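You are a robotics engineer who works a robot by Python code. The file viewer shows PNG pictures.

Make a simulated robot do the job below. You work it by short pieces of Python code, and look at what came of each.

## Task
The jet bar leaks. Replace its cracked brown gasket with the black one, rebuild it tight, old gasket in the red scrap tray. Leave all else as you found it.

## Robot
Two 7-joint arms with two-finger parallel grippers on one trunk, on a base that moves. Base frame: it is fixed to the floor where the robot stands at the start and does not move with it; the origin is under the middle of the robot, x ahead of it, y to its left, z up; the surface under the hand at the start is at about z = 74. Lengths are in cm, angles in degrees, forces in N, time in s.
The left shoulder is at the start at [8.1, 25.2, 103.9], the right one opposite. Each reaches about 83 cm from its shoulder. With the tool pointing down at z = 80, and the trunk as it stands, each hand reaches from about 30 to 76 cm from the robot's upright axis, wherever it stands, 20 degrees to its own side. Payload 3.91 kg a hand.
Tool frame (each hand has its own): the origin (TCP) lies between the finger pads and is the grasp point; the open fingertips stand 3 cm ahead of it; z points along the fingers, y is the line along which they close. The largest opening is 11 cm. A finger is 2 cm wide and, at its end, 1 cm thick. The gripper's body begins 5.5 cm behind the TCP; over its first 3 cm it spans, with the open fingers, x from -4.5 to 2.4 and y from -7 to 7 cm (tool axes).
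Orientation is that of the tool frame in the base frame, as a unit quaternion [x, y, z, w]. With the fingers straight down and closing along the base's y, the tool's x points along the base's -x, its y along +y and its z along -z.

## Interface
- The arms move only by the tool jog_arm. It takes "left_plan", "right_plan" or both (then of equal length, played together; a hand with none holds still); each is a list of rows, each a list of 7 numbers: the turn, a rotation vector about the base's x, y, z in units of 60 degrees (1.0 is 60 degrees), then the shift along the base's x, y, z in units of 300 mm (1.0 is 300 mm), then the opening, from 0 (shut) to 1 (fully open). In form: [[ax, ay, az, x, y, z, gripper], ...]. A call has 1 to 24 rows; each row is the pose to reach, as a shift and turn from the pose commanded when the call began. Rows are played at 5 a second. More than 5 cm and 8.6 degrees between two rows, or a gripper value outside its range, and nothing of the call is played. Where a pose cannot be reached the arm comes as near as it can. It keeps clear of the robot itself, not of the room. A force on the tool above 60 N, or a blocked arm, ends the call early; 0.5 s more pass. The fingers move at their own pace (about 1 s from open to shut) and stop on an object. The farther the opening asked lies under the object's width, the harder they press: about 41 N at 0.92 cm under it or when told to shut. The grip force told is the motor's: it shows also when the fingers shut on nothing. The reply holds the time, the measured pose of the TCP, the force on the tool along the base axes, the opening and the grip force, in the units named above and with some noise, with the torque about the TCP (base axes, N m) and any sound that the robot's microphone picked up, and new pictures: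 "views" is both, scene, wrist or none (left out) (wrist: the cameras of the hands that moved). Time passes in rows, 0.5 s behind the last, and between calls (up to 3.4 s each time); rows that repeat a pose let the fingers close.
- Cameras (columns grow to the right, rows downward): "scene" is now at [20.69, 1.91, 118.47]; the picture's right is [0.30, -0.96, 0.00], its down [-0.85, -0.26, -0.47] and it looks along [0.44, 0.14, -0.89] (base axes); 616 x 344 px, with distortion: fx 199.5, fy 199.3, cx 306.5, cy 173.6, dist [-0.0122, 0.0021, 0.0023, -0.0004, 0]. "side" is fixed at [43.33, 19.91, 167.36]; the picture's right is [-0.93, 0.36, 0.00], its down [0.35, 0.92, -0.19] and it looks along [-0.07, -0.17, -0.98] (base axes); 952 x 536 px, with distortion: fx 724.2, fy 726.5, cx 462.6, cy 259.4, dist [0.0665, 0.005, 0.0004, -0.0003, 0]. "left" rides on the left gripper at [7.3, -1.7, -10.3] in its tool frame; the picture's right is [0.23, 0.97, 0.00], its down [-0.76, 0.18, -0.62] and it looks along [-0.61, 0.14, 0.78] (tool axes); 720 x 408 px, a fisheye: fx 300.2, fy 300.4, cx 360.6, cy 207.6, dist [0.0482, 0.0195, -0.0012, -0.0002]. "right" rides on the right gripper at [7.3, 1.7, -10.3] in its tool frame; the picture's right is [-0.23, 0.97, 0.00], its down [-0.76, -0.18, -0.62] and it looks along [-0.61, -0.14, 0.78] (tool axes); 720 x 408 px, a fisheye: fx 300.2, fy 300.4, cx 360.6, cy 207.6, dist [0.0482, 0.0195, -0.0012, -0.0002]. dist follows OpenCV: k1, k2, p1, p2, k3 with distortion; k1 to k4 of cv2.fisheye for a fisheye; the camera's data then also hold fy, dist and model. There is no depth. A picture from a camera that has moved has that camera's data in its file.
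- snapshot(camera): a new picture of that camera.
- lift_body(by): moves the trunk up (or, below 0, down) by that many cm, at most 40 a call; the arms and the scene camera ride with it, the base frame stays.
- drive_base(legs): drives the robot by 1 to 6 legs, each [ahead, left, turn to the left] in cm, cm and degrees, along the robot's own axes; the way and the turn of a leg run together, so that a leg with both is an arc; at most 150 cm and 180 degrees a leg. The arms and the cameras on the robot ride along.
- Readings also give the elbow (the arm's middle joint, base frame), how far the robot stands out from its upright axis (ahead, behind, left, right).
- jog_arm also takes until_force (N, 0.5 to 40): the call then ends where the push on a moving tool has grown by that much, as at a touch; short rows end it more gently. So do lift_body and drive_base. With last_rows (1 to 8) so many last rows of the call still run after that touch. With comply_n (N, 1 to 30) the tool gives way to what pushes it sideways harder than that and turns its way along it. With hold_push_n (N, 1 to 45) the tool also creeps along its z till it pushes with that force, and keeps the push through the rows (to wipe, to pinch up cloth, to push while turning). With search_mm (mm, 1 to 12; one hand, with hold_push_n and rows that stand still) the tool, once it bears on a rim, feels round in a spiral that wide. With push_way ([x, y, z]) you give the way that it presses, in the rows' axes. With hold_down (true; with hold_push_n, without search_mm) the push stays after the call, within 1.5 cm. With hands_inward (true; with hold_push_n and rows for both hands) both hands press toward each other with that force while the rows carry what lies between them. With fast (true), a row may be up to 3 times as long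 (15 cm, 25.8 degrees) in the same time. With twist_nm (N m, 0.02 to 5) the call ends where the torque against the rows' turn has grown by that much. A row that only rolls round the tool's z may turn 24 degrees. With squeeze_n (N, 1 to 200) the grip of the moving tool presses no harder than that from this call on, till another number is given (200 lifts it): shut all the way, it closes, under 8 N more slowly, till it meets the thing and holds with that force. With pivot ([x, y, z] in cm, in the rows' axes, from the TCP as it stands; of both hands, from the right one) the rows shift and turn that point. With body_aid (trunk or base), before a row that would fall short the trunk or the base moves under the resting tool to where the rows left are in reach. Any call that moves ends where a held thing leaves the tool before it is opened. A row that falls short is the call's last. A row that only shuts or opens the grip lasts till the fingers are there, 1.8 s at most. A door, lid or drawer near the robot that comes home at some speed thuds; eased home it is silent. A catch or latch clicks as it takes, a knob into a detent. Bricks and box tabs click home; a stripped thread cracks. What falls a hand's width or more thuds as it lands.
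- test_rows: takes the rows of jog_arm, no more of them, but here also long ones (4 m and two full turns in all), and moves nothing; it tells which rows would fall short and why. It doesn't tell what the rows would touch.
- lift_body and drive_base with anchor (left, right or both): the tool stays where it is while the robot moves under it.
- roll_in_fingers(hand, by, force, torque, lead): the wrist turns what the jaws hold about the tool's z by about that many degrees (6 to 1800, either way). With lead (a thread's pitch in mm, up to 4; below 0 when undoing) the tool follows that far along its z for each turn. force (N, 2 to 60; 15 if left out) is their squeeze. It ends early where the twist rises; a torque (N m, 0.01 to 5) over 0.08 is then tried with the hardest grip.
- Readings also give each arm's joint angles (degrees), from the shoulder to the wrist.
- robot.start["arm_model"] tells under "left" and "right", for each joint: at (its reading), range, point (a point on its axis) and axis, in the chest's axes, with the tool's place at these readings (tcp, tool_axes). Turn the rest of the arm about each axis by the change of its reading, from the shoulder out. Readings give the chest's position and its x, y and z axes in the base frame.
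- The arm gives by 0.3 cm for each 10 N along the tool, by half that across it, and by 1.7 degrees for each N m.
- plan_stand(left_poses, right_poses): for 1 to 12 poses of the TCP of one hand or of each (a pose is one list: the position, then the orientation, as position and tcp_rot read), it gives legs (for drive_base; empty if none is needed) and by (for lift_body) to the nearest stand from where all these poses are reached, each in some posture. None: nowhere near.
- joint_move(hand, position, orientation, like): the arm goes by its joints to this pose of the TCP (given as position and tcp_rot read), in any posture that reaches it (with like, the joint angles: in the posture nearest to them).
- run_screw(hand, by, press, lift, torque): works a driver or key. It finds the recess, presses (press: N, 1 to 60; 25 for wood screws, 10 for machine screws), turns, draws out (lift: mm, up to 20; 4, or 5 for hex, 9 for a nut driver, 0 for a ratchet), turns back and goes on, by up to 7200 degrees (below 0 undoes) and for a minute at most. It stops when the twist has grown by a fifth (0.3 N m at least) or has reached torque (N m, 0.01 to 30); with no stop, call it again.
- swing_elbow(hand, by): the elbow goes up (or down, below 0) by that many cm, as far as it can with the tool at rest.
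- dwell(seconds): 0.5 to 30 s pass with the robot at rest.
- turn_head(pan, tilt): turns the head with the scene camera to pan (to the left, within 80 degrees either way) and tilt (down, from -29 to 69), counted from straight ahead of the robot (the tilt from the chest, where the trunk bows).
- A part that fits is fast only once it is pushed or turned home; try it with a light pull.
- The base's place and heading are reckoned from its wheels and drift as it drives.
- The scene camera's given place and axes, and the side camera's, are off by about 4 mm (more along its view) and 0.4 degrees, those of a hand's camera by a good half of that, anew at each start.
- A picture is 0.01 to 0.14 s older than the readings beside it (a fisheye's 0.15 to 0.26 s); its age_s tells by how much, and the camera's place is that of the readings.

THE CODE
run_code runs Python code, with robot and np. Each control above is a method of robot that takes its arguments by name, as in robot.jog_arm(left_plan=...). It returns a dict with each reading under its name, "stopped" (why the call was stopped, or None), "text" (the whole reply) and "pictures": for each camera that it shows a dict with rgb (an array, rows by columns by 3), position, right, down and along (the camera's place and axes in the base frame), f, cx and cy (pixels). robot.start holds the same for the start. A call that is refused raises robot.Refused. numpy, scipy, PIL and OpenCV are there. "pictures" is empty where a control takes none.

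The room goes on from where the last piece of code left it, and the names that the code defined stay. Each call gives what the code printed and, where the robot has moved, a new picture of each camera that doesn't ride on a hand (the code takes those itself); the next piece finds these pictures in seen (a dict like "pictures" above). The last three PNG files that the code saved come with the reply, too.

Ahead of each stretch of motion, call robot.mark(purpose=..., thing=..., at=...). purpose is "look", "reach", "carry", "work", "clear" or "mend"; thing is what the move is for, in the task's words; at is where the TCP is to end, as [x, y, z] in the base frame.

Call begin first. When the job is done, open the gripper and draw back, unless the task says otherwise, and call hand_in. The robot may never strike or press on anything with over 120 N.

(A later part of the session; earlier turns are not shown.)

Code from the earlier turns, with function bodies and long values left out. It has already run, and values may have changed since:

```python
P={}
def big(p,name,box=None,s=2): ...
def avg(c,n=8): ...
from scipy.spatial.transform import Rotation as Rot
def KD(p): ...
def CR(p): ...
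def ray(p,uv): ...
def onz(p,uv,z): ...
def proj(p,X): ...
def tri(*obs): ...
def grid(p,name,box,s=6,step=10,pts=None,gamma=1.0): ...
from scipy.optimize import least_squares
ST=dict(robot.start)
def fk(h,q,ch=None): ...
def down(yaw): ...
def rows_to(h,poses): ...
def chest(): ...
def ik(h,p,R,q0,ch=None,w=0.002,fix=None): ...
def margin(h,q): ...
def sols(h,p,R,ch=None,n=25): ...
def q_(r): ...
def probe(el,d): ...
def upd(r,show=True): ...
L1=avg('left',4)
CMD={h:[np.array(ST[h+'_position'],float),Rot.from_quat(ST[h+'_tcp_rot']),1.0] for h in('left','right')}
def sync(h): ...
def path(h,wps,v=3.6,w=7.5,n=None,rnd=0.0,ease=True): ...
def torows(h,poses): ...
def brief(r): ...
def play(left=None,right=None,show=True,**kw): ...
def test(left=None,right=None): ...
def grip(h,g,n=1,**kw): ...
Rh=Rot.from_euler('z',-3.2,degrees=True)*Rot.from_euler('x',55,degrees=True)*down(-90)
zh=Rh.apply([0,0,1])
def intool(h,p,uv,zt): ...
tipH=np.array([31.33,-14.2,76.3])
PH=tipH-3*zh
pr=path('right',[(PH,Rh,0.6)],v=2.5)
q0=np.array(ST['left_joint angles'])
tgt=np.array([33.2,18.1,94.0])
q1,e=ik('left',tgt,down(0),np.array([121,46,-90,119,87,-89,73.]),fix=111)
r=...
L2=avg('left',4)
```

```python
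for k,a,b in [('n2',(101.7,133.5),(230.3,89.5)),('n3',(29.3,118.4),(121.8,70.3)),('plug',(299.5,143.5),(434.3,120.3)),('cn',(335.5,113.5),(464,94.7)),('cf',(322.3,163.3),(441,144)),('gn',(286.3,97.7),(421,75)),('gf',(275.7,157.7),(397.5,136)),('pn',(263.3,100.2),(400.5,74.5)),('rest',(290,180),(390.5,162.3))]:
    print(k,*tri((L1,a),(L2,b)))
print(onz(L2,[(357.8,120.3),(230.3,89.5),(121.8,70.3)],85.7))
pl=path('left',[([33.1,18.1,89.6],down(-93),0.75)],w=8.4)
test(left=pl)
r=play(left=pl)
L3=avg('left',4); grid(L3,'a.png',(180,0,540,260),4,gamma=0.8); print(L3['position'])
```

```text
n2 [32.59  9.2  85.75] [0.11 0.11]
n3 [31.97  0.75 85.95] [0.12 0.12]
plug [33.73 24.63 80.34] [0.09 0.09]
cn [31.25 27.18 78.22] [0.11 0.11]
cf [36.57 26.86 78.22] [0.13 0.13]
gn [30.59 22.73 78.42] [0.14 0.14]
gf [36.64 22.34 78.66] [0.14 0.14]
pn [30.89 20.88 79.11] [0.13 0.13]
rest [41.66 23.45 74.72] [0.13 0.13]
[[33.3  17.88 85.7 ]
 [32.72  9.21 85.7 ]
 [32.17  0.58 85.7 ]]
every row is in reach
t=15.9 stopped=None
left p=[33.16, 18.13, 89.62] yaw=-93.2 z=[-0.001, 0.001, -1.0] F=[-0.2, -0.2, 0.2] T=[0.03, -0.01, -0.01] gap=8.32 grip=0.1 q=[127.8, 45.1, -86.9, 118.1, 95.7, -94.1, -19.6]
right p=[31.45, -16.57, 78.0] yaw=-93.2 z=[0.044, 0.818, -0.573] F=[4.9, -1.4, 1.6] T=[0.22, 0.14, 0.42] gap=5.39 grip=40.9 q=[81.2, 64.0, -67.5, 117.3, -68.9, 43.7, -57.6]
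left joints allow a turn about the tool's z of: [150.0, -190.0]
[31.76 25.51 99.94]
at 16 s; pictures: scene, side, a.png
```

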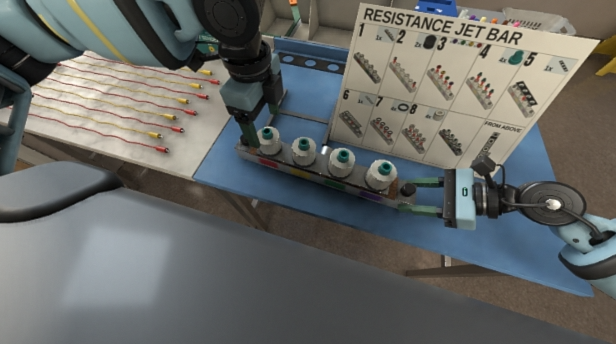

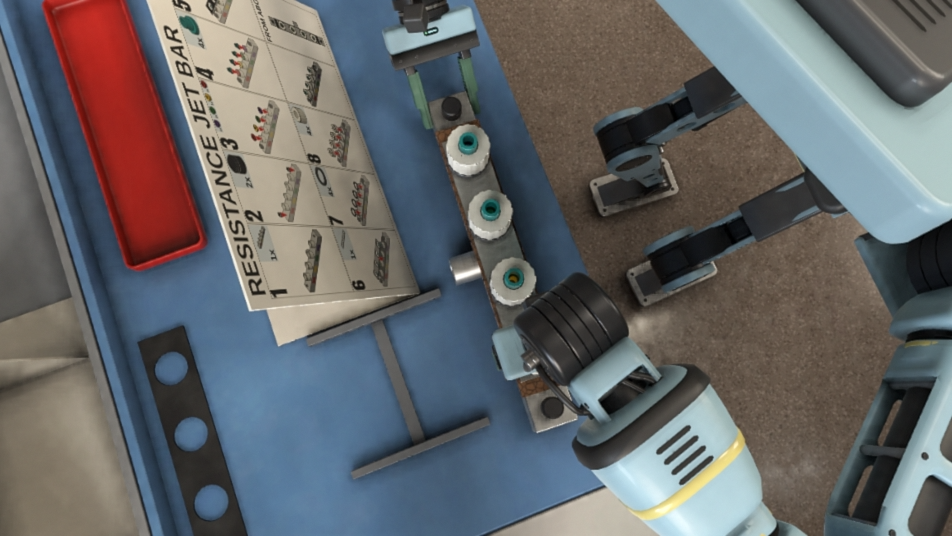

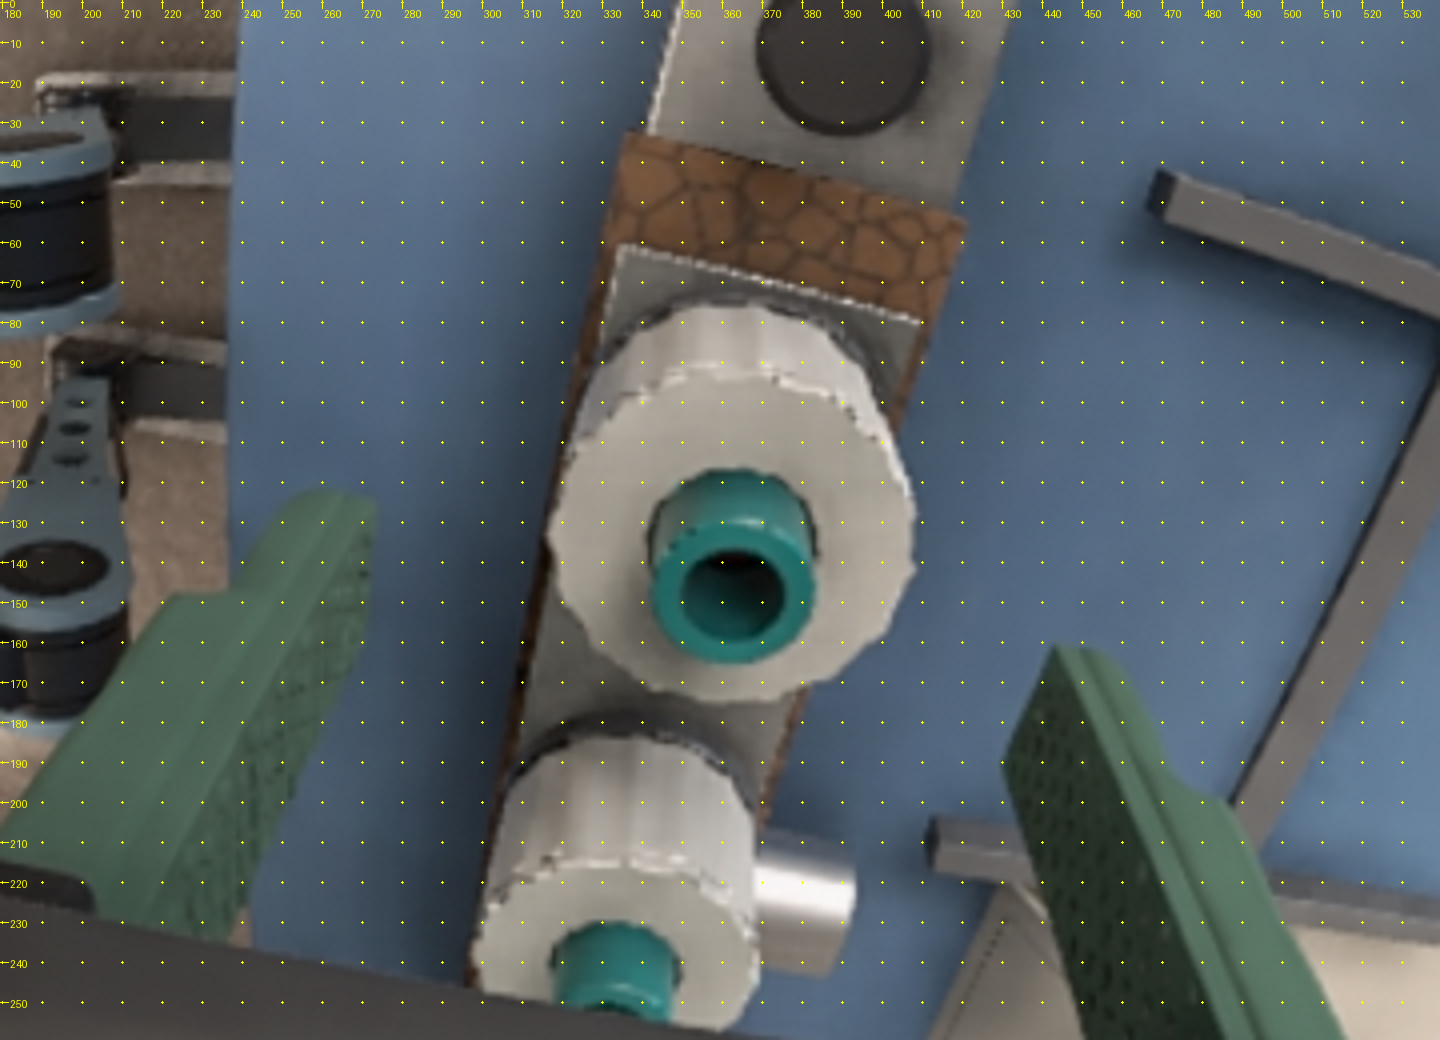

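```python
def campose(p,dm,dv=None):
    """apply mount error dm (cam-frame shift 3, rot 3 deg) and per view noise dv (base frame)"""
    M=CR(p).T; o=np.array(p['position'],float)
    o=o+M@dm[:3]; M=M@Rot.from_rotvec(np.radians(dm[3:])).as_matrix()
    if dv is not None: o=o+dv[:3]; M=Rot.from_rotvec(np.radians(dv[3:])).as_matrix()@M
    q=dict(p);q['position']=o;q['right'],q['down'],q['along']=M.T;return q
# nominal camera in the tool frame
def toolcam(p,pos,T,Rm):
    q=dict(p);q['position']=np.array(pos,float)
    for k in('right','down','along'): q[k]=Rm.inv().apply(p[k])
    return q
tc=[toolcam(P['left'],[7.3,-1.7,-10.3],None,down(0)),toolcam(L2,[7.3,-1.7,-10.3],None,down(-0.2)),toolcam(L3,[7.3,-1.7,-10.3],None,down(-93.2))]
for t in tc: print((CR(t)*100).round(2).tolist())
TCL=dict(tc[0]);Mm=Rot.from_matrix([CR(t).T for t in tc]).mean().as_matrix();TCL['right'],TCL['down'],TCL['along']=Mm.T
OBS=[(L1,dict(n2=(101.7,133.5),n3=(29.3,118.4),plug=(299.5,143.5),cn=(335.5,113.5),cf=(322.3,163.3),gn=(286.3,97.7),gf=(275.7,157.7),pn=(263.3,100.2),pf=(255.7,153),rest=(290,180))),
(L2,dict(n1=(357.8,120.3),n2=(230.3,89.5),n3=(121.8,70.3),plug=(434.3,120.3),cn=(464,94.7),cf=(441,144),gn=(421,75),gf=(397.5,136),pn=(400.5,74.5),rest=(390.5,162.3))),
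(L3,dict(n1=(362.8,148.3),gn=(336,32),gf=(421.3,54.3),pn=(333.8,60.5),pf=(410,79.5),rest=(471.7,48.3)))]
FING=[(8.32,[(273.5,124.5),(270.5,157.5),(443,160.7),(430.3,189.5)]),(11.01,[(246,119.7),(244.5,155),(466,166.5),(452.5,195.5)])]
def ba(OBS,fing=True,show=True):
    names=sorted({k for p,o in OBS for k in o if sum(k in o2 for _,o2 in OBS)>1})
    X0=np.array([tri(*[(p,o[k]) for p,o in OBS if k in o])[0] for k in names])
    nv=len(OBS)
    def f(x):
        dm=x[:6];dv=x[9:9+6*nv].reshape(nv,6);X=x[9+6*nv:].reshape(-1,3)
        e=[dm[:3]/0.2,dm[3:]/0.25,(dv[:,:3]/0.07).ravel(),(dv[:,3:]/0.12).ravel(),[(x[6]-1)/0.1,x[7]/0.2,(x[8]-3)/0.3]]
        for (p,o),d in zip(OBS,dv):
            c=campose(p,dm,d);ks=[k for k in o if k in names]
            e.append((proj(c,X[[names.index(k) for k in ks]])-np.array([o[k] for k in ks])).ravel()/0.5)
        if fing:
            c=campose(TCL,dm)
            for g,uv in FING:
                F=[[sx*x[6],sy*(g/2+x[7]),x[8]] for sy in(-1,1) for sx in(1,-1)]
                e.append((proj(c,F)-uv).ravel()/1.5)
        return np.concatenate(e)
    s=least_squares(f,np.r_[np.zeros(6),1,0,3,np.zeros(6*nv),X0.ravel()])
    X=dict(zip(names,s.x[9+6*nv:].reshape(-1,3)))
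    if show:
        print('cost',s.cost,'mount',s.x[:6],'finger',s.x[6:9]);print(s.x[9:9+6*nv].reshape(nv,6))
        for k in names: print(k,X[k])
    return s.x[:6],X
DM,X=ba(OBS,False);DM,X=ba(OBS,True)
```

```text
[[23.01, 97.31, 0.04], [-76.12, 18.03, -62.3], [-60.64, 14.3, 78.22]]
[[22.85, 97.36, 0.12], [-75.97, 17.9, -62.53], [-60.89, 14.19, 78.04]]
[[22.71, 97.38, 0.25], [-76.27, 17.95, -62.15], [-60.58, 13.91, 78.34]]
cost 7.089890406079552 mount [0.12 0.14 0.11 0.12 0.35 0.03] finger [ 1. -0.  3.]
[[ 0.05  0.04  0.    0.04 -0.07  0.03]
 [-0.05 -0.02 -0.02 -0.03  0.13  0.01]
 [ 0.   -0.02  0.01 -0.02 -0.05  0.01]]
cf [36.61 27.21 78.16]
cn [31.28 27.5  78.21]
gf [36.71 22.69 78.54]
gn [30.68 23.05 78.25]
n1 [33.36 18.12 85.5 ]
n2 [32.75  9.42 85.55]
n3 [32.16  0.93 85.72]
pf [36.28 20.82 79.01]
plug [33.78 24.96 80.27]
pn [30.91 21.21 79.11]
rest [41.59 23.8  74.77]
cost 8.453057780621059 mount [0.11 0.12 0.15 0.14 0.35 0.02] finger [0.95 0.15 2.9 ]
[[ 0.05  0.04  0.    0.03 -0.07  0.03]
 [-0.06 -0.02 -0.02 -0.02  0.13  0.01]
 [ 0.01 -0.02  0.02 -0.02 -0.06  0.01]]
cf [36.6  27.19 78.14]
cn [31.28 27.48 78.19]
gf [36.7  22.67 78.52]
gn [30.68 23.04 78.24]
n1 [33.35 18.11 85.48]
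n2 [32.76  9.42 85.53]
n3 [32.16  0.94 85.7 ]
pf [36.27 20.82 78.99]
plug [33.78 24.94 80.25]
pn [30.91 21.2  79.09]
rest [41.58 23.78 74.75]
at 16 s; pictures: none, as the robot has not moved
```

```python
c3=campose(L3,DM)
for z in[83.3,83.6,83.9]: print(z,onz(c3,[(316.5,134),(408.5,136),(362,175),(363,93)],z).round(2).tolist())
N=[np.array([33.35,18.11,0])-8.62*i*np.array([np.sin(np.radians(3.3)),np.cos(np.radians(3.3)),0]) for i in range(4)]
print(N)
g=N[0]+[0,0,83.3]
robot.mark(purpose='reach',thing='cap nut 1 of the jet bar',at=list(g))
pl=path('left',[(g,down(-93),0.6)],v=2.5)
r=play(left=pl+[(g,down(-93),0.3)]*3)
L4=avg('left',4); grid(L4,'a.png',(200,40,520,280),4,gamma=0.8)
```

```text
83.3 [[30.64, 17.54, 83.3], [36.12, 18.38, 83.3], [33.86, 15.13, 83.3], [32.94, 20.5, 83.3]]
83.6 [[30.66, 17.68, 83.6], [36.05, 18.51, 83.6], [33.82, 15.31, 83.6], [32.92, 20.59, 83.6]]
83.9 [[30.68, 17.82, 83.9], [35.97, 18.64, 83.9], [33.78, 15.49, 83.9], [32.9, 20.68, 83.9]]
[array([33.35, 18.11,  0.  ]), array([32.85,  9.5 ,  0.  ]), array([32.36,  0.9 ,  0.  ]), array([31.86, -7.71,  0.  ])]
t=18.2 stopped=None
left p=[33.42, 18.0, 83.19] yaw=-93.1 z=[0.0, 0.006, -1.0] F=[0.2, 1.9, 0.8] T=[-0.41, 0.22, -0.11] gap=5.12 grip=41.0 q=[122.4, 45.0, -91.7, 118.2, 88.0, -88.4, -19.8]
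right p=[31.45, -16.57, 78.0] yaw=-93.2 z=[0.044, 0.818, -0.573] F=[4.2, -1.7, 2.1] T=[0.01, -0.07, -0.02] gap=5.39 grip=41.3 q=[81.3, 64.0, -67.4, 117.4, -68.9, 43.8, -57.4]
left_mean force: [0.52, 0.12, 0.0]
right_mean force: [4.27, -1.17, 1.96]
left joints allow a turn about the tool's z of: [150.0, -190.0]
at 18 s; pictures: scene, side, a.png
```

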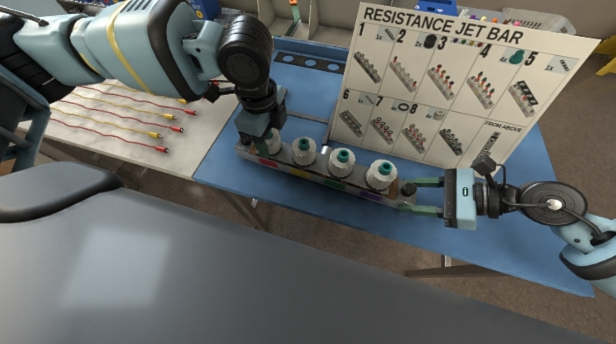

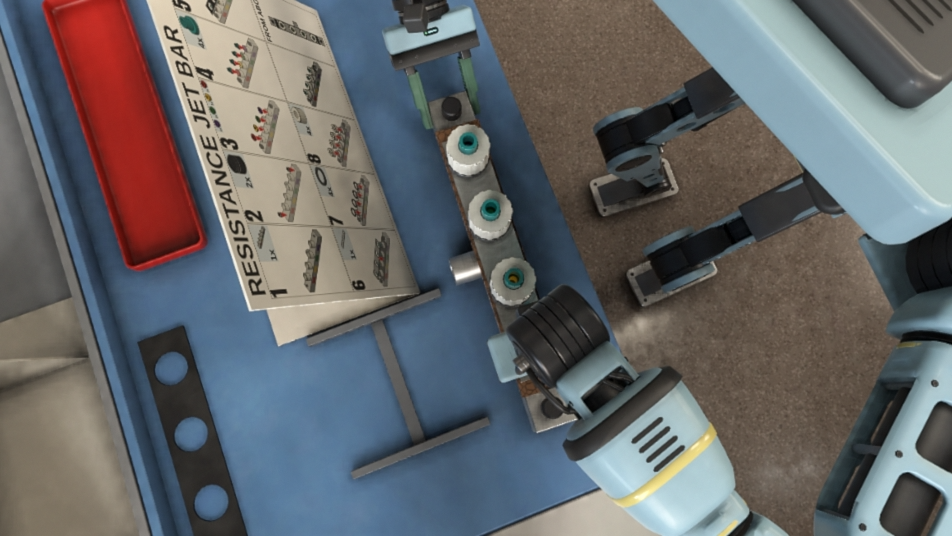

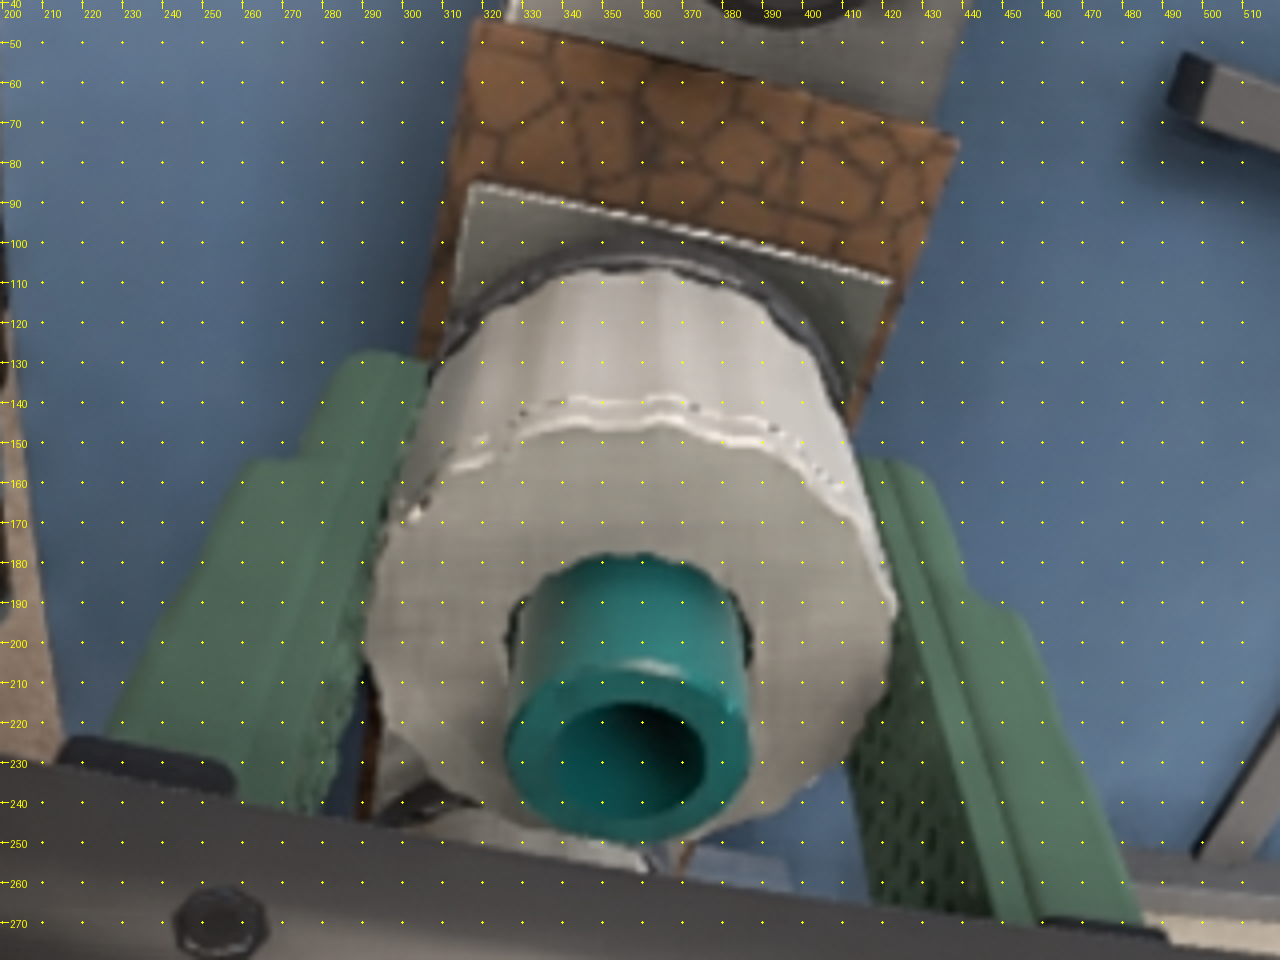

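```python
def toolpt(uv,zt,dm=None):
    c=campose(TCL,DM if dm is None else dm);d=ray(c,uv);o=c['position'];return o+d*(zt-o[2])/d[2]
print('nozzle in tool',toolpt((356.7,229.3),-(85.5-83.25)))
robot.mark(purpose='work',thing='cap nut 1 of the jet bar',at=list(g))
for a in[2,6,16]:
    r=play(left=[(g,down(-93+a),0.3)],show=False)
    m=Rot.from_quat(r['left_tcp_rot']).as_matrix()
    print(a,np.degrees(np.arctan2(-m[0,1],m[1,1])),r['left_torque'],r['left_contact_force'],r['right_contact_force'],r['right_torque'],r['stopped'])
brief(r)
L5=avg('left',2); grid(L5,'a.png',(200,40,520,280),4,gamma=0.8)
```

```text
nozzle in tool [-0.04  0.04 -2.25]
2 -91.78273744029742 [-0.32, 0.2, -0.27] [2.4, 2.2, 0.9] [4.2, -2.5, 2.2] [0.19, 0.12, 0.35] None
6 -87.162153869014 [0.17, 0.07, -0.11] [3.4, -0.1, 0.7] [5.2, -1.6, 1.8] [-0.03, 0.02, 0.18] None
16 -77.337532566399 [-0.19, 0.04, -0.03] [1.9, 1.8, 0.0] [4.4, -0.7, 2.6] [-0.02, 0.02, 0.17] None
t=19.9 stopped=None
left p=[33.44, 18.0, 83.2] yaw=-77.3 z=[-0.0, 0.003, -1.0] F=[1.9, 1.8, 0.0] T=[-0.19, 0.04, -0.03] gap=5.12 grip=40.3 q=[122.9, 45.0, -92.2, 118.2, 88.3, -88.1, -3.9]
right p=[31.45, -16.57, 78.0] yaw=-93.2 z=[0.044, 0.818, -0.573] F=[4.4, -0.7, 2.6] T=[-0.02, 0.02, 0.17] gap=5.39 grip=41.1 q=[81.4, 64.1, -67.4, 117.5, -68.9, 43.8, -57.3]
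left joints allow a turn about the tool's z of: [160.0, -170.0]
at 20 s; pictures: scene, side, a.png
```

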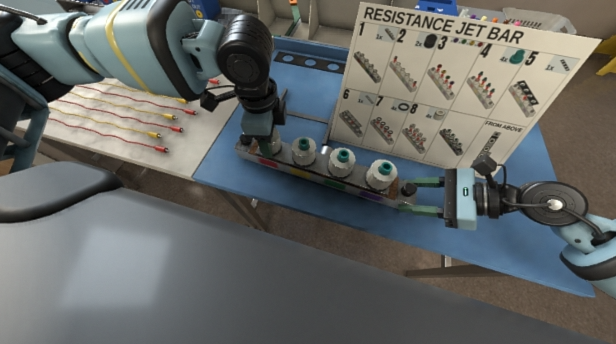

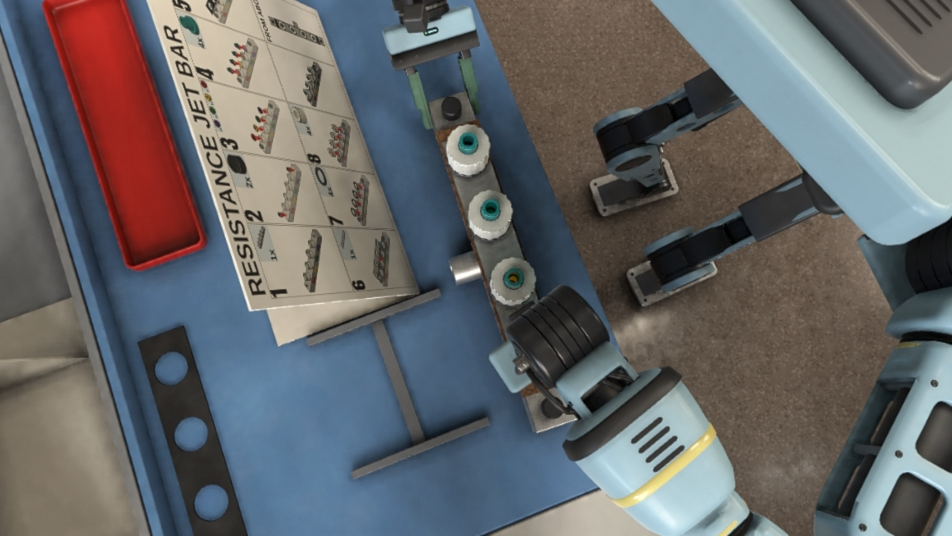

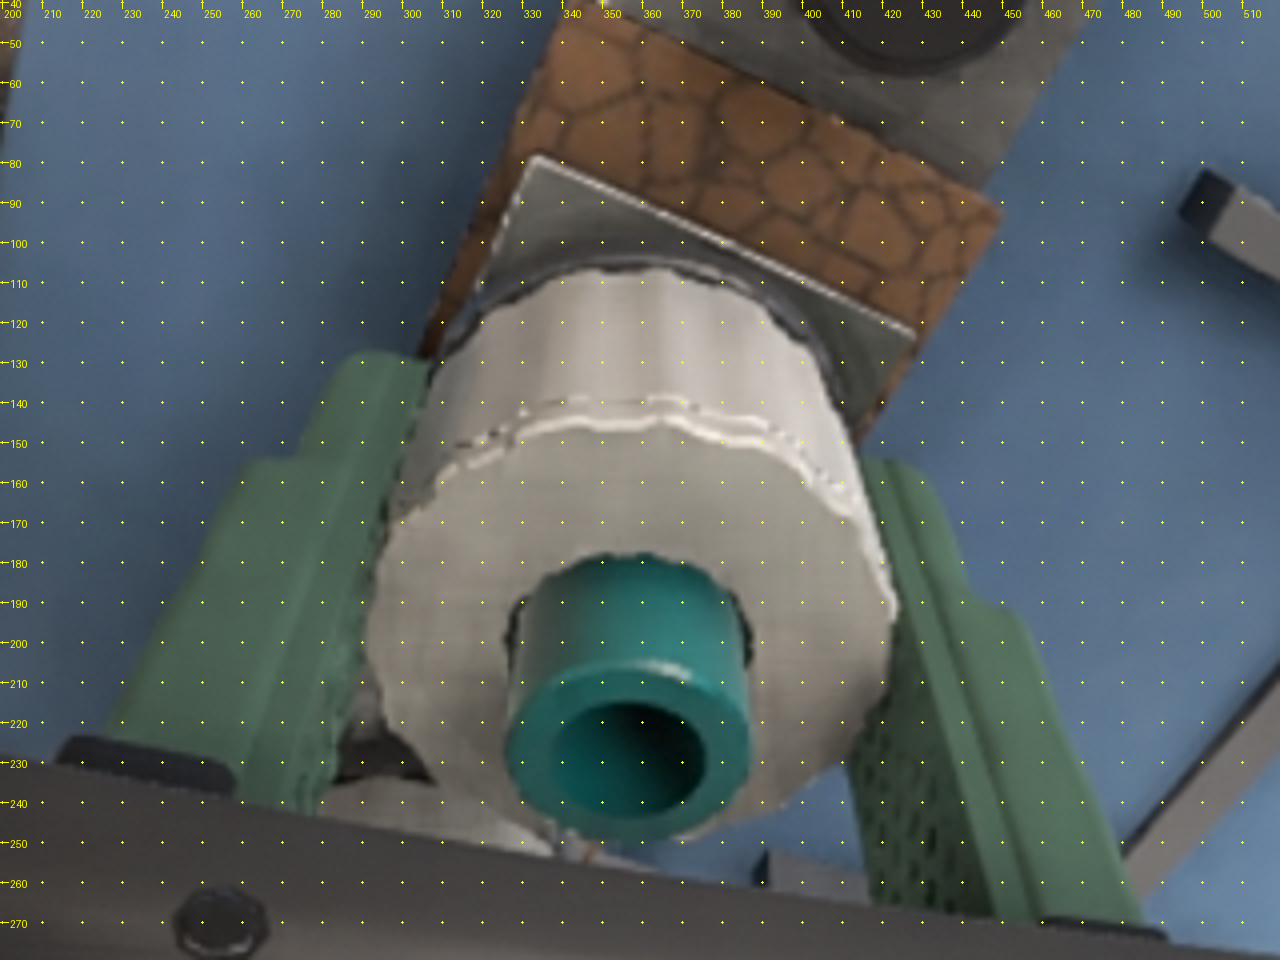

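```python
r=upd(robot.roll_in_fingers(hand='left',by=-1080,force=25,lead=-3),False);brief(r)
L6=avg('left',2); grid(L6,'a.png',(200,20,520,280),4,gamma=0.8)
```

```text
t=91.3 stopped=None
left p=[33.37, 18.1, 84.06] yaw=72.4 z=[0.006, -0.001, -1.0] F=[0.7, -1.1, -1.2] T=[-0.02, -0.03, 0.0] gap=6.54 grip=0.2 q=[91.5, 37.2, -52.1, 118.5, 74.0, -115.7, 141.6]
right p=[31.45, -16.57, 78.0] yaw=-93.2 z=[0.044, 0.818, -0.573] F=[-0.1, -1.1, -0.5] T=[0.0, -0.03, 0.1] gap=5.39 grip=41.3 q=[81.5, 64.1, -67.3, 117.5, -68.8, 43.9, -57.3]
left_mean force: [-0.03, -0.07, 0.11]
right_mean force: [-0.18, -0.11, 0.09]
fingers rolled: -1050.0
strokes: 7
at 91 s; pictures: scene, side, a.png
```

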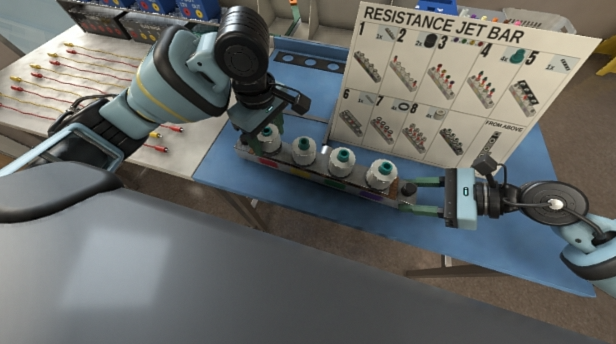

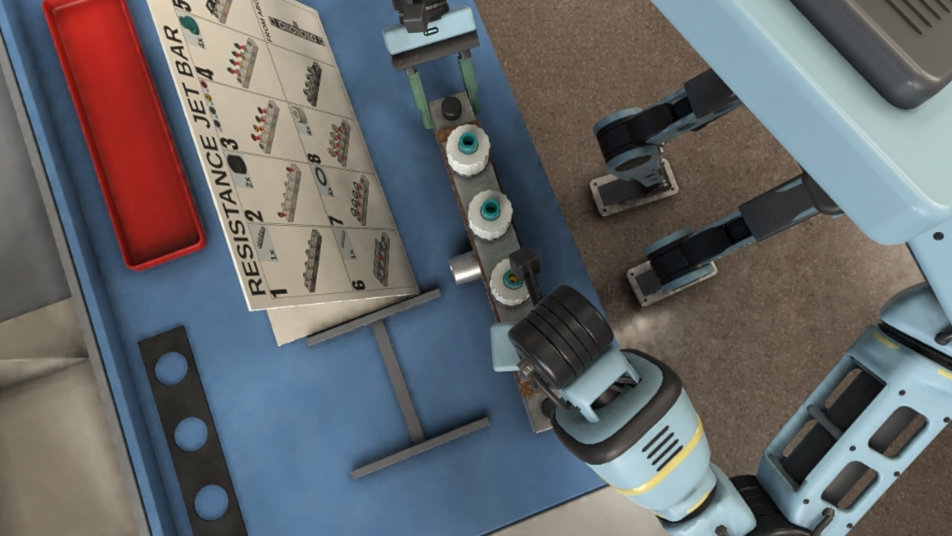

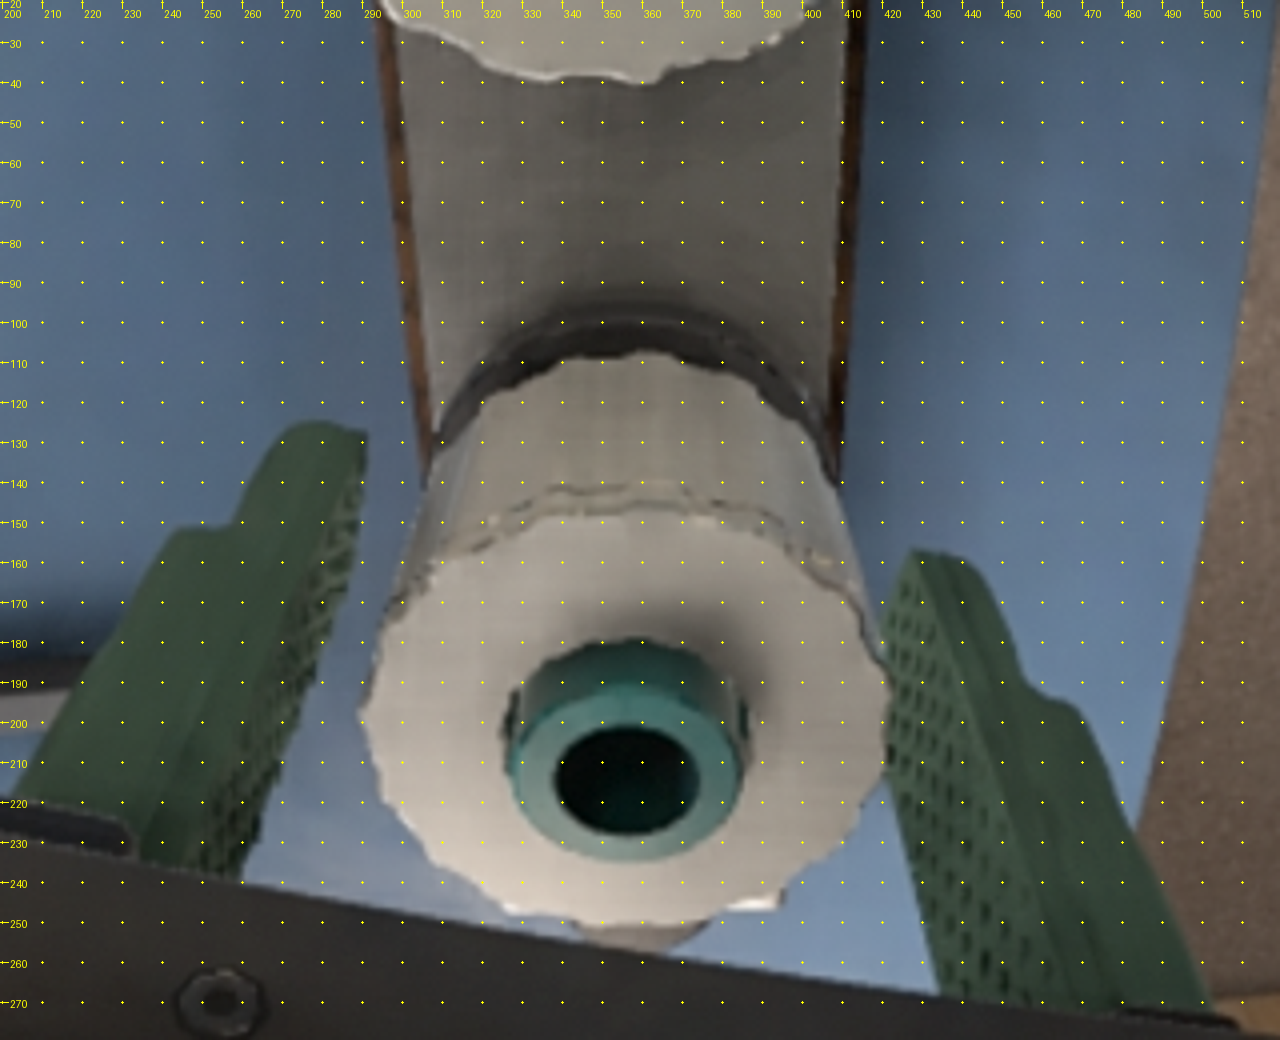

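```python
def yawof(r): m=r.as_matrix();return np.degrees(np.arctan2(-m[0,1],m[1,1]))
def rollrows(dy,dp,g,step=23.5):
    n=int(np.ceil(abs(dy)/step+0.6)); w=np.ones(n)
    if n>=3: w[0]=0.7;w[-1]=0.7
    s=np.cumsum(w)/w.sum()
    return [[0,0,float(dy*k/60)]+[float(x) for x in np.array(dp)*k/30]+[g] for k in s]
def doroll(rows,show=False,**kw):
    r=upd(robot.jog_arm(left_plan=rows,**kw),False);l=rows[-1]
    if r['stopped']: sync('left');CMD['left'][2]=l[6]
    else: CMD['left']=[CMD['left'][0]+np.array(l[3:6])*30,Rot.from_rotvec(np.radians(np.array(l[:3])*60))*CMD['left'][1],l[6]]
    if show or r['stopped']: brief(r)
    return r
GO,GC=0.56,0.3
def regrip(dy,to,first_open=True,**kw):
    rows=([[0,0,0,0,0,0,GO]] if first_open else [])+rollrows(dy,np.array(to)-CMD['left'][0],GO)
    rows.append(rows[-1][:6]+[GC]); return doroll(rows,**kw)
def turn(dy,dz,hold=0,**kw):
    rows=rollrows(dy,[0,0,dz],GC); rows+= [rows[-1]]*hold; return doroll(rows,**kw)
def line(r): print('t',r['clock'],'p',r['left_position'],'yaw %.0f'%yawof(Rot.from_quat(r['left_tcp_rot'])),'F',r.get('left_mean force',r['left_contact_force']),'T',r['left_torque'],'gap',r['left_finger_gap'],'q',r['left_joint angles'],'RF',r['right_contact_force'],r['stopped'],[l for l in r['text'].split('\n') if 'sound' in l or 'hear' in l])
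CMD['left']=[np.array([33.35,18.11,84.17]),down(72.6),6.54/11]
r=regrip(-280,CMD['left'][0],first_open=False,squeeze_n=200);line(r)
r=turn(280,0.3*280/360+0.13,hold=2);line(r)
L6=avg('left',2); grid(L6,'a.png',(200,20,520,280),4,gamma=0.8)
```

```text
t 94.8 p [33.38, 18.1, 84.04] yaw 153 F [1.3, 0.6, 0.0] T [-0.04, -0.01, -0.03] gap 5.06 q [111.5, 44.2, -77.1, 118.2, 84.3, -98.3, -134.6] RF [0.6, -0.8, 0.4] None []
t 97.9 p [33.27, 18.14, 84.47] yaw 73 F [-0.11, 0.03, -0.39] T [-0.03, -0.02, 0.02] gap 5.06 q [107.9, 43.5, -72.0, 118.4, 83.2, -101.5, 145.1] RF [0.0, -0.8, 0.0] None []
at 98 s; pictures: scene, side, a.png
```

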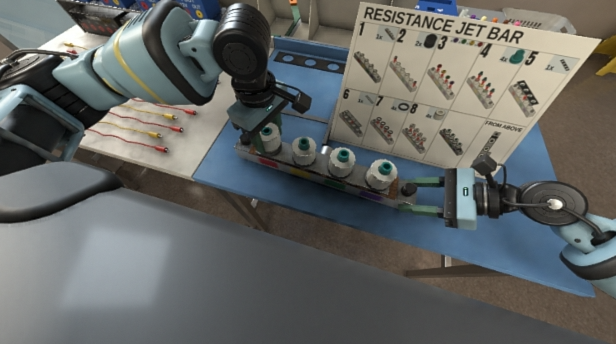

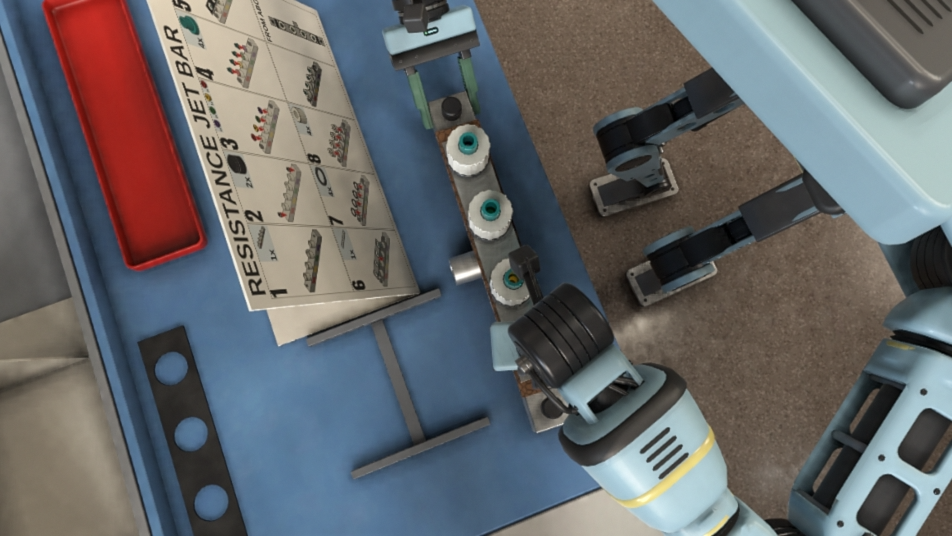

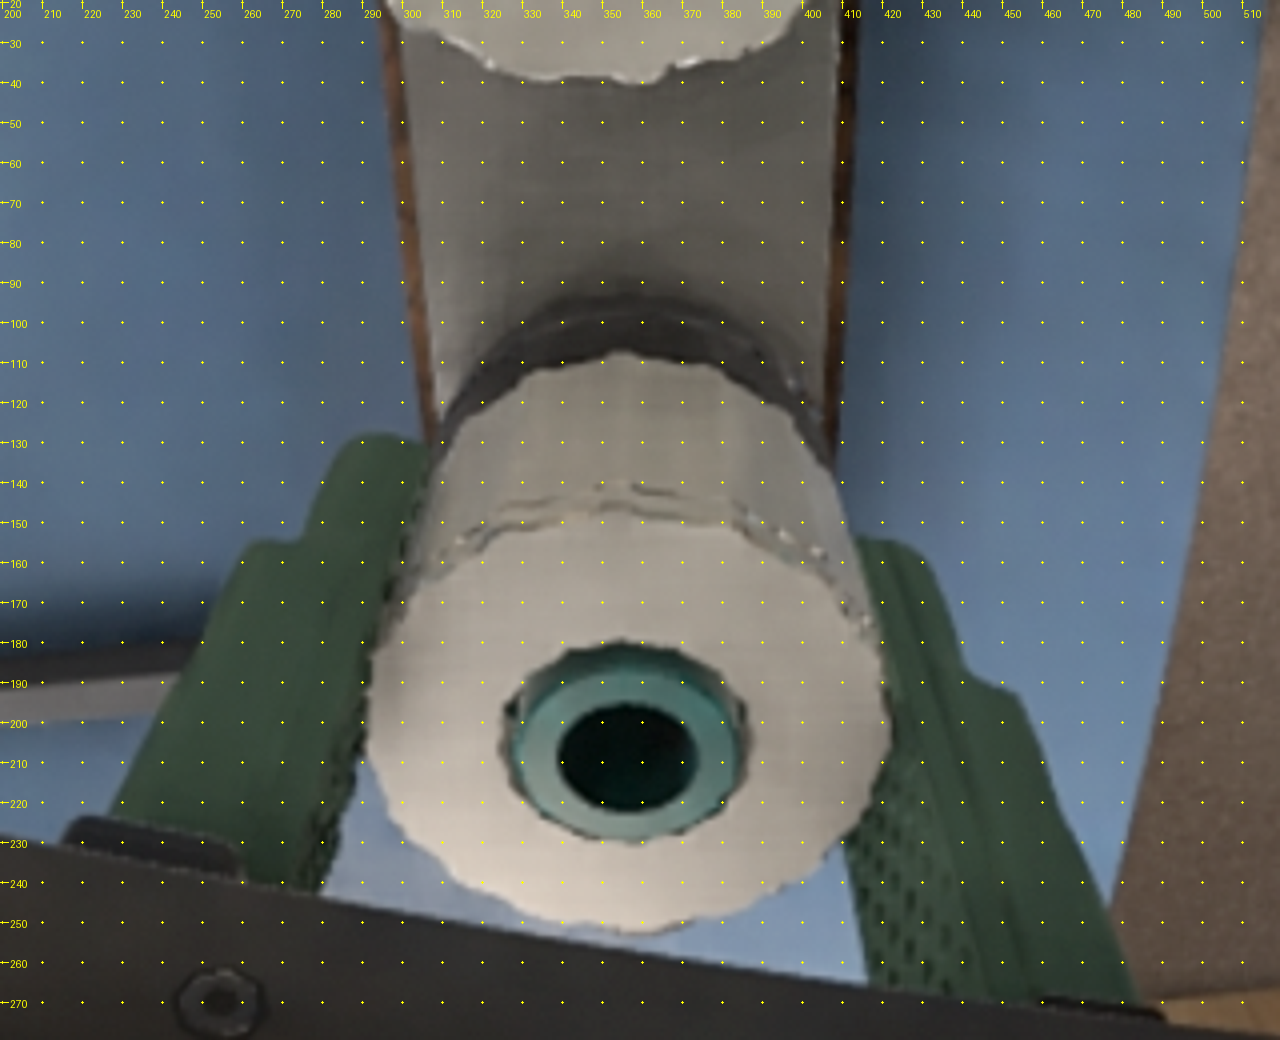

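```python
PARK=[np.array([34,32.,0]),np.array([43.5,30.,0]),np.array([43.5,19.,0]),np.array([43.5,11.5,0])]
robot.mark(purpose='carry',thing='cap nut 1',at=[34,32,77.8])
p=CMD['left'][0].copy()
r=play(left=path('left',[(p+[0,0,1.5],None,None)],v=0.8,ease=False),until_force=4,show=False);line(r)
if not r['stopped']:
    pl=path('left',[([p[0],p[1],91.2],None,None),([33.6,24,91.2],down(80),None),([34,32,87],down(87),None),([34,32,79.0],down(87),None)],rnd=0.5)
    r=play(left=pl,show=False);line(r)
    L7=avg('left',2); big(L7,'a.png')
```

```text
t 98.9 p [33.35, 18.18, 85.9] yaw 72 F [-0.2, -0.3, -0.3] T [0.03, 0.01, -0.01] gap 5.06 q [109.3, 43.4, -70.8, 118.3, 85.0, -102.9, 145.1] RF [-0.1, 0.4, 0.1] None []
t 101.1 p [33.85, 32.09, 78.83] yaw 87 F [-0.6, -0.1, 0.6] T [0.01, 0.0, -0.01] gap 5.06 q [104.8, 64.9, -78.3, 116.1, 80.5, -88.7, 137.5] RF [0.5, 0.4, 0.0] None []
at 101 s; pictures: scene, side, a.png
```

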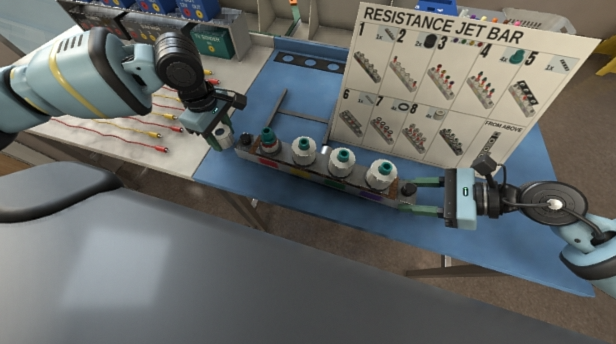

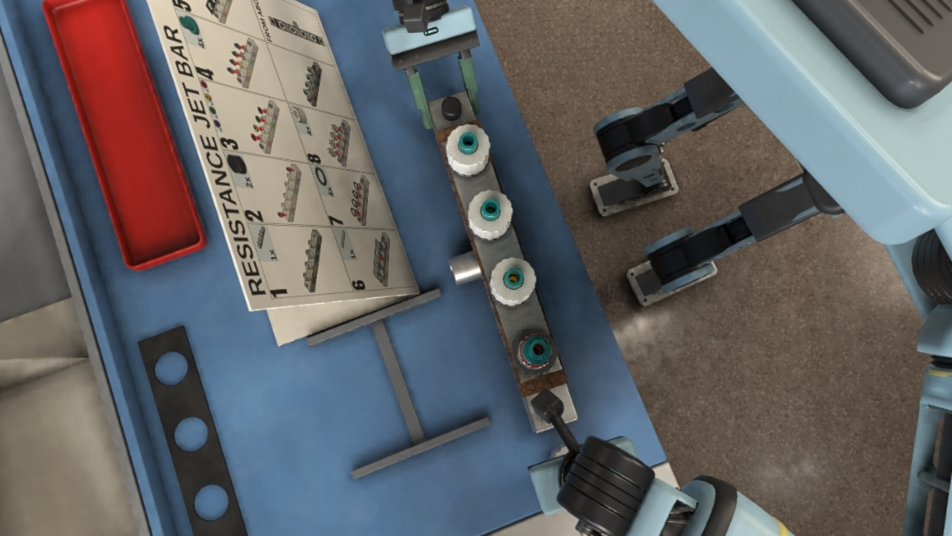

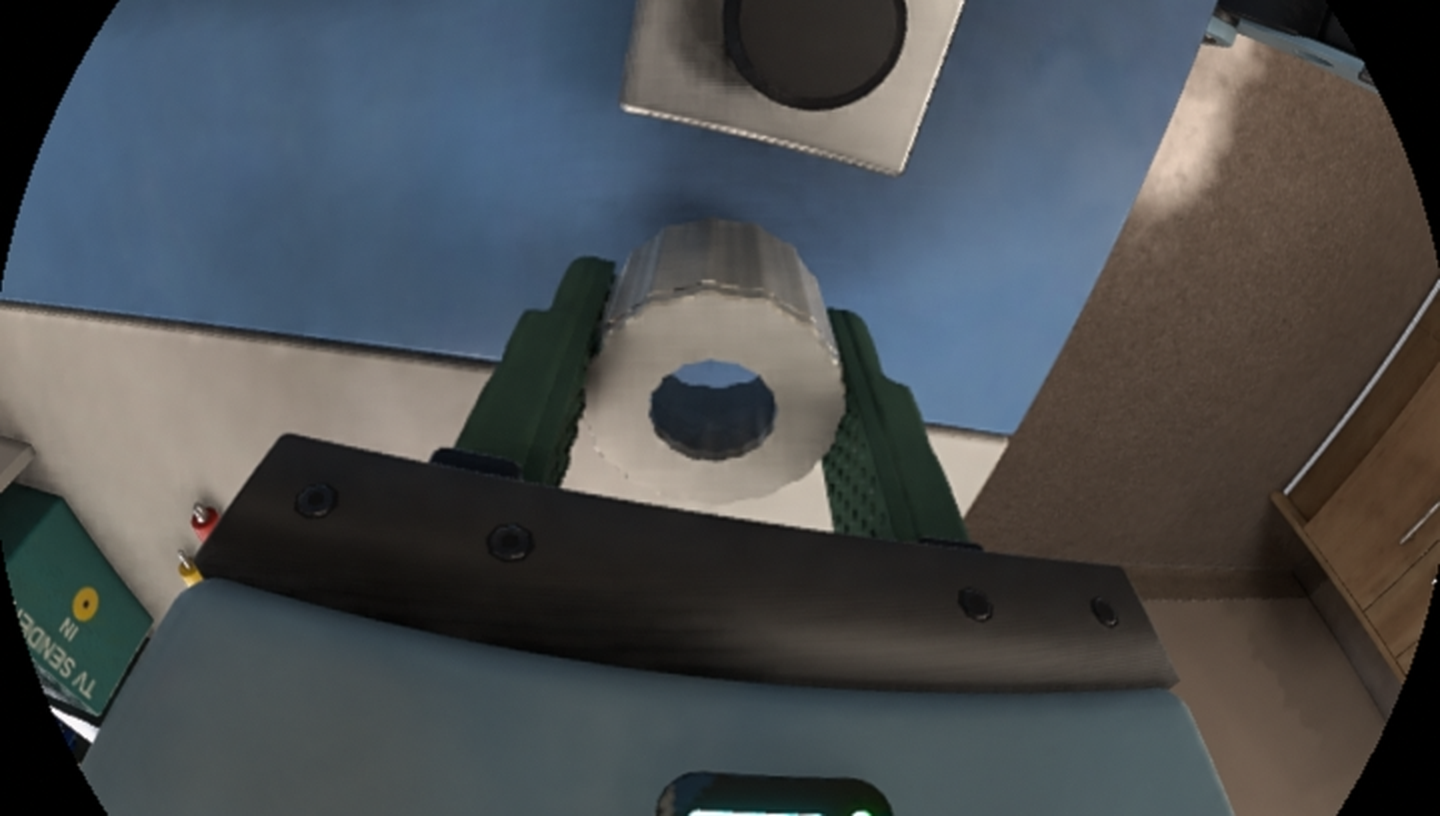

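```python
r=play(left=path('left',[([34,32,77.0],None,None)],v=0.25,ease=False),until_force=3);line(r)
zpark=r['left_position'][2]
```

```text
t=103.6 stopped=stopped in row 8 (left hand): the force on the tool changed by as much as was asked; the commanded pose now lies on the row's line, as far along as the tool got
left p=[33.99, 31.95, 77.07] yaw=86.8 z=[0.001, 0.001, -1.0] F=[-0.2, 0.1, 0.2] T=[0.01, -0.02, 0.0] gap=5.06 grip=40.7 q=[102.8, 64.2, -79.0, 115.3, 78.6, -86.8, 137.4]
right p=[31.45, -16.57, 78.0] yaw=-93.2 z=[0.044, 0.818, -0.573] F=[0.4, -0.4, -0.4] T=[0.03, -0.07, 0.04] gap=5.39 grip=40.9 q=[81.4, 64.0, -67.4, 117.4, -68.8, 43.8, -57.4]
left joints allow a turn about the tool's z of: [310.0, -30.0]
stopped in row 8 (left hand): the force on the tool changed by as much as was asked; the commanded pose now lies on the row's line, as far along as the tool got
t 103.6 p [33.99, 31.95, 77.07] yaw 87 F [-0.2, 0.1, 0.2] T [0.01, -0.02, 0.0] gap 5.06 q [102.8, 64.2, -79.0, 115.3, 78.6, -86.8, 137.4] RF [0.4, -0.4, -0.4] stopped in row 8 (left hand): the force on the tool changed by as much as was asked; the commanded pose now lies on the row's line, as far along as the tool got []
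at 104 s; pictures: scene, side
```

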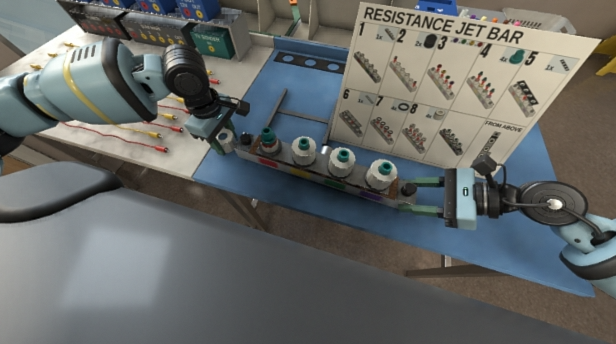

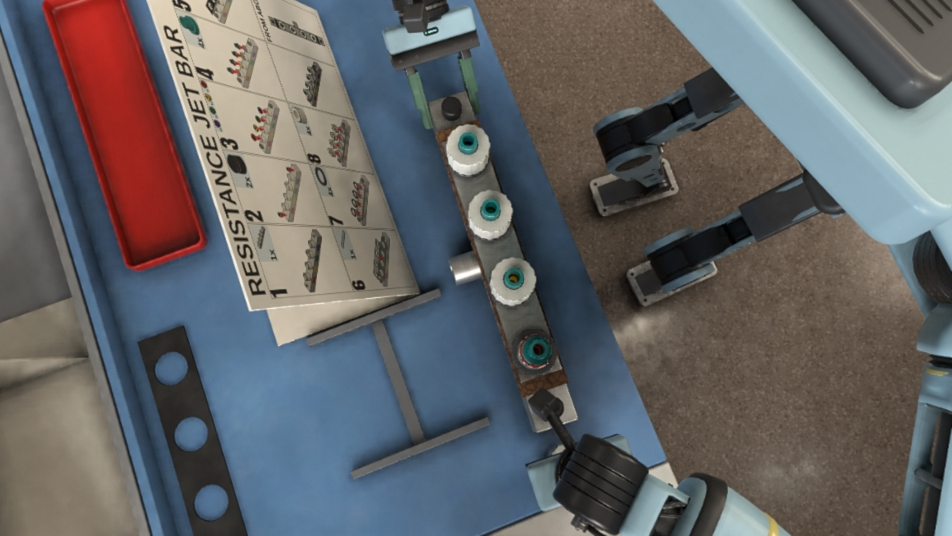

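```python
c=campose(TCL,DM);o=c['position']
for uv in[(356,107.5),(356,146)]:
    d=ray(c,uv);print(o+d*(2.6-o[0])/d[0])
L8=avg('left',3);grid(L8,'a.png',(280,0,640,260),4,gamma=0.8)
print(tri((campose(L7,DM),(504,218.5)),(campose(L1,DM),(452,32.5))))
print(tri((campose(L7,DM),(310.5,52)),(campose(L1,DM),(322.3,163.3))),tri((campose(L7,DM),(451,87)),(campose(L1,DM),(335.5,113.5))))
```

```text
[ 2.6  -0.64  2.87]
[ 2.6  -0.6  -1.03]
(array([22.03, 36.51, 73.41]), array([0.03, 0.03]))
(array([36.38, 27.07, 78.27]), array([0.07, 0.07])) (array([31.12, 27.37, 78.32]), array([0.06, 0.06]))
at 104 s; pictures: a.png
```

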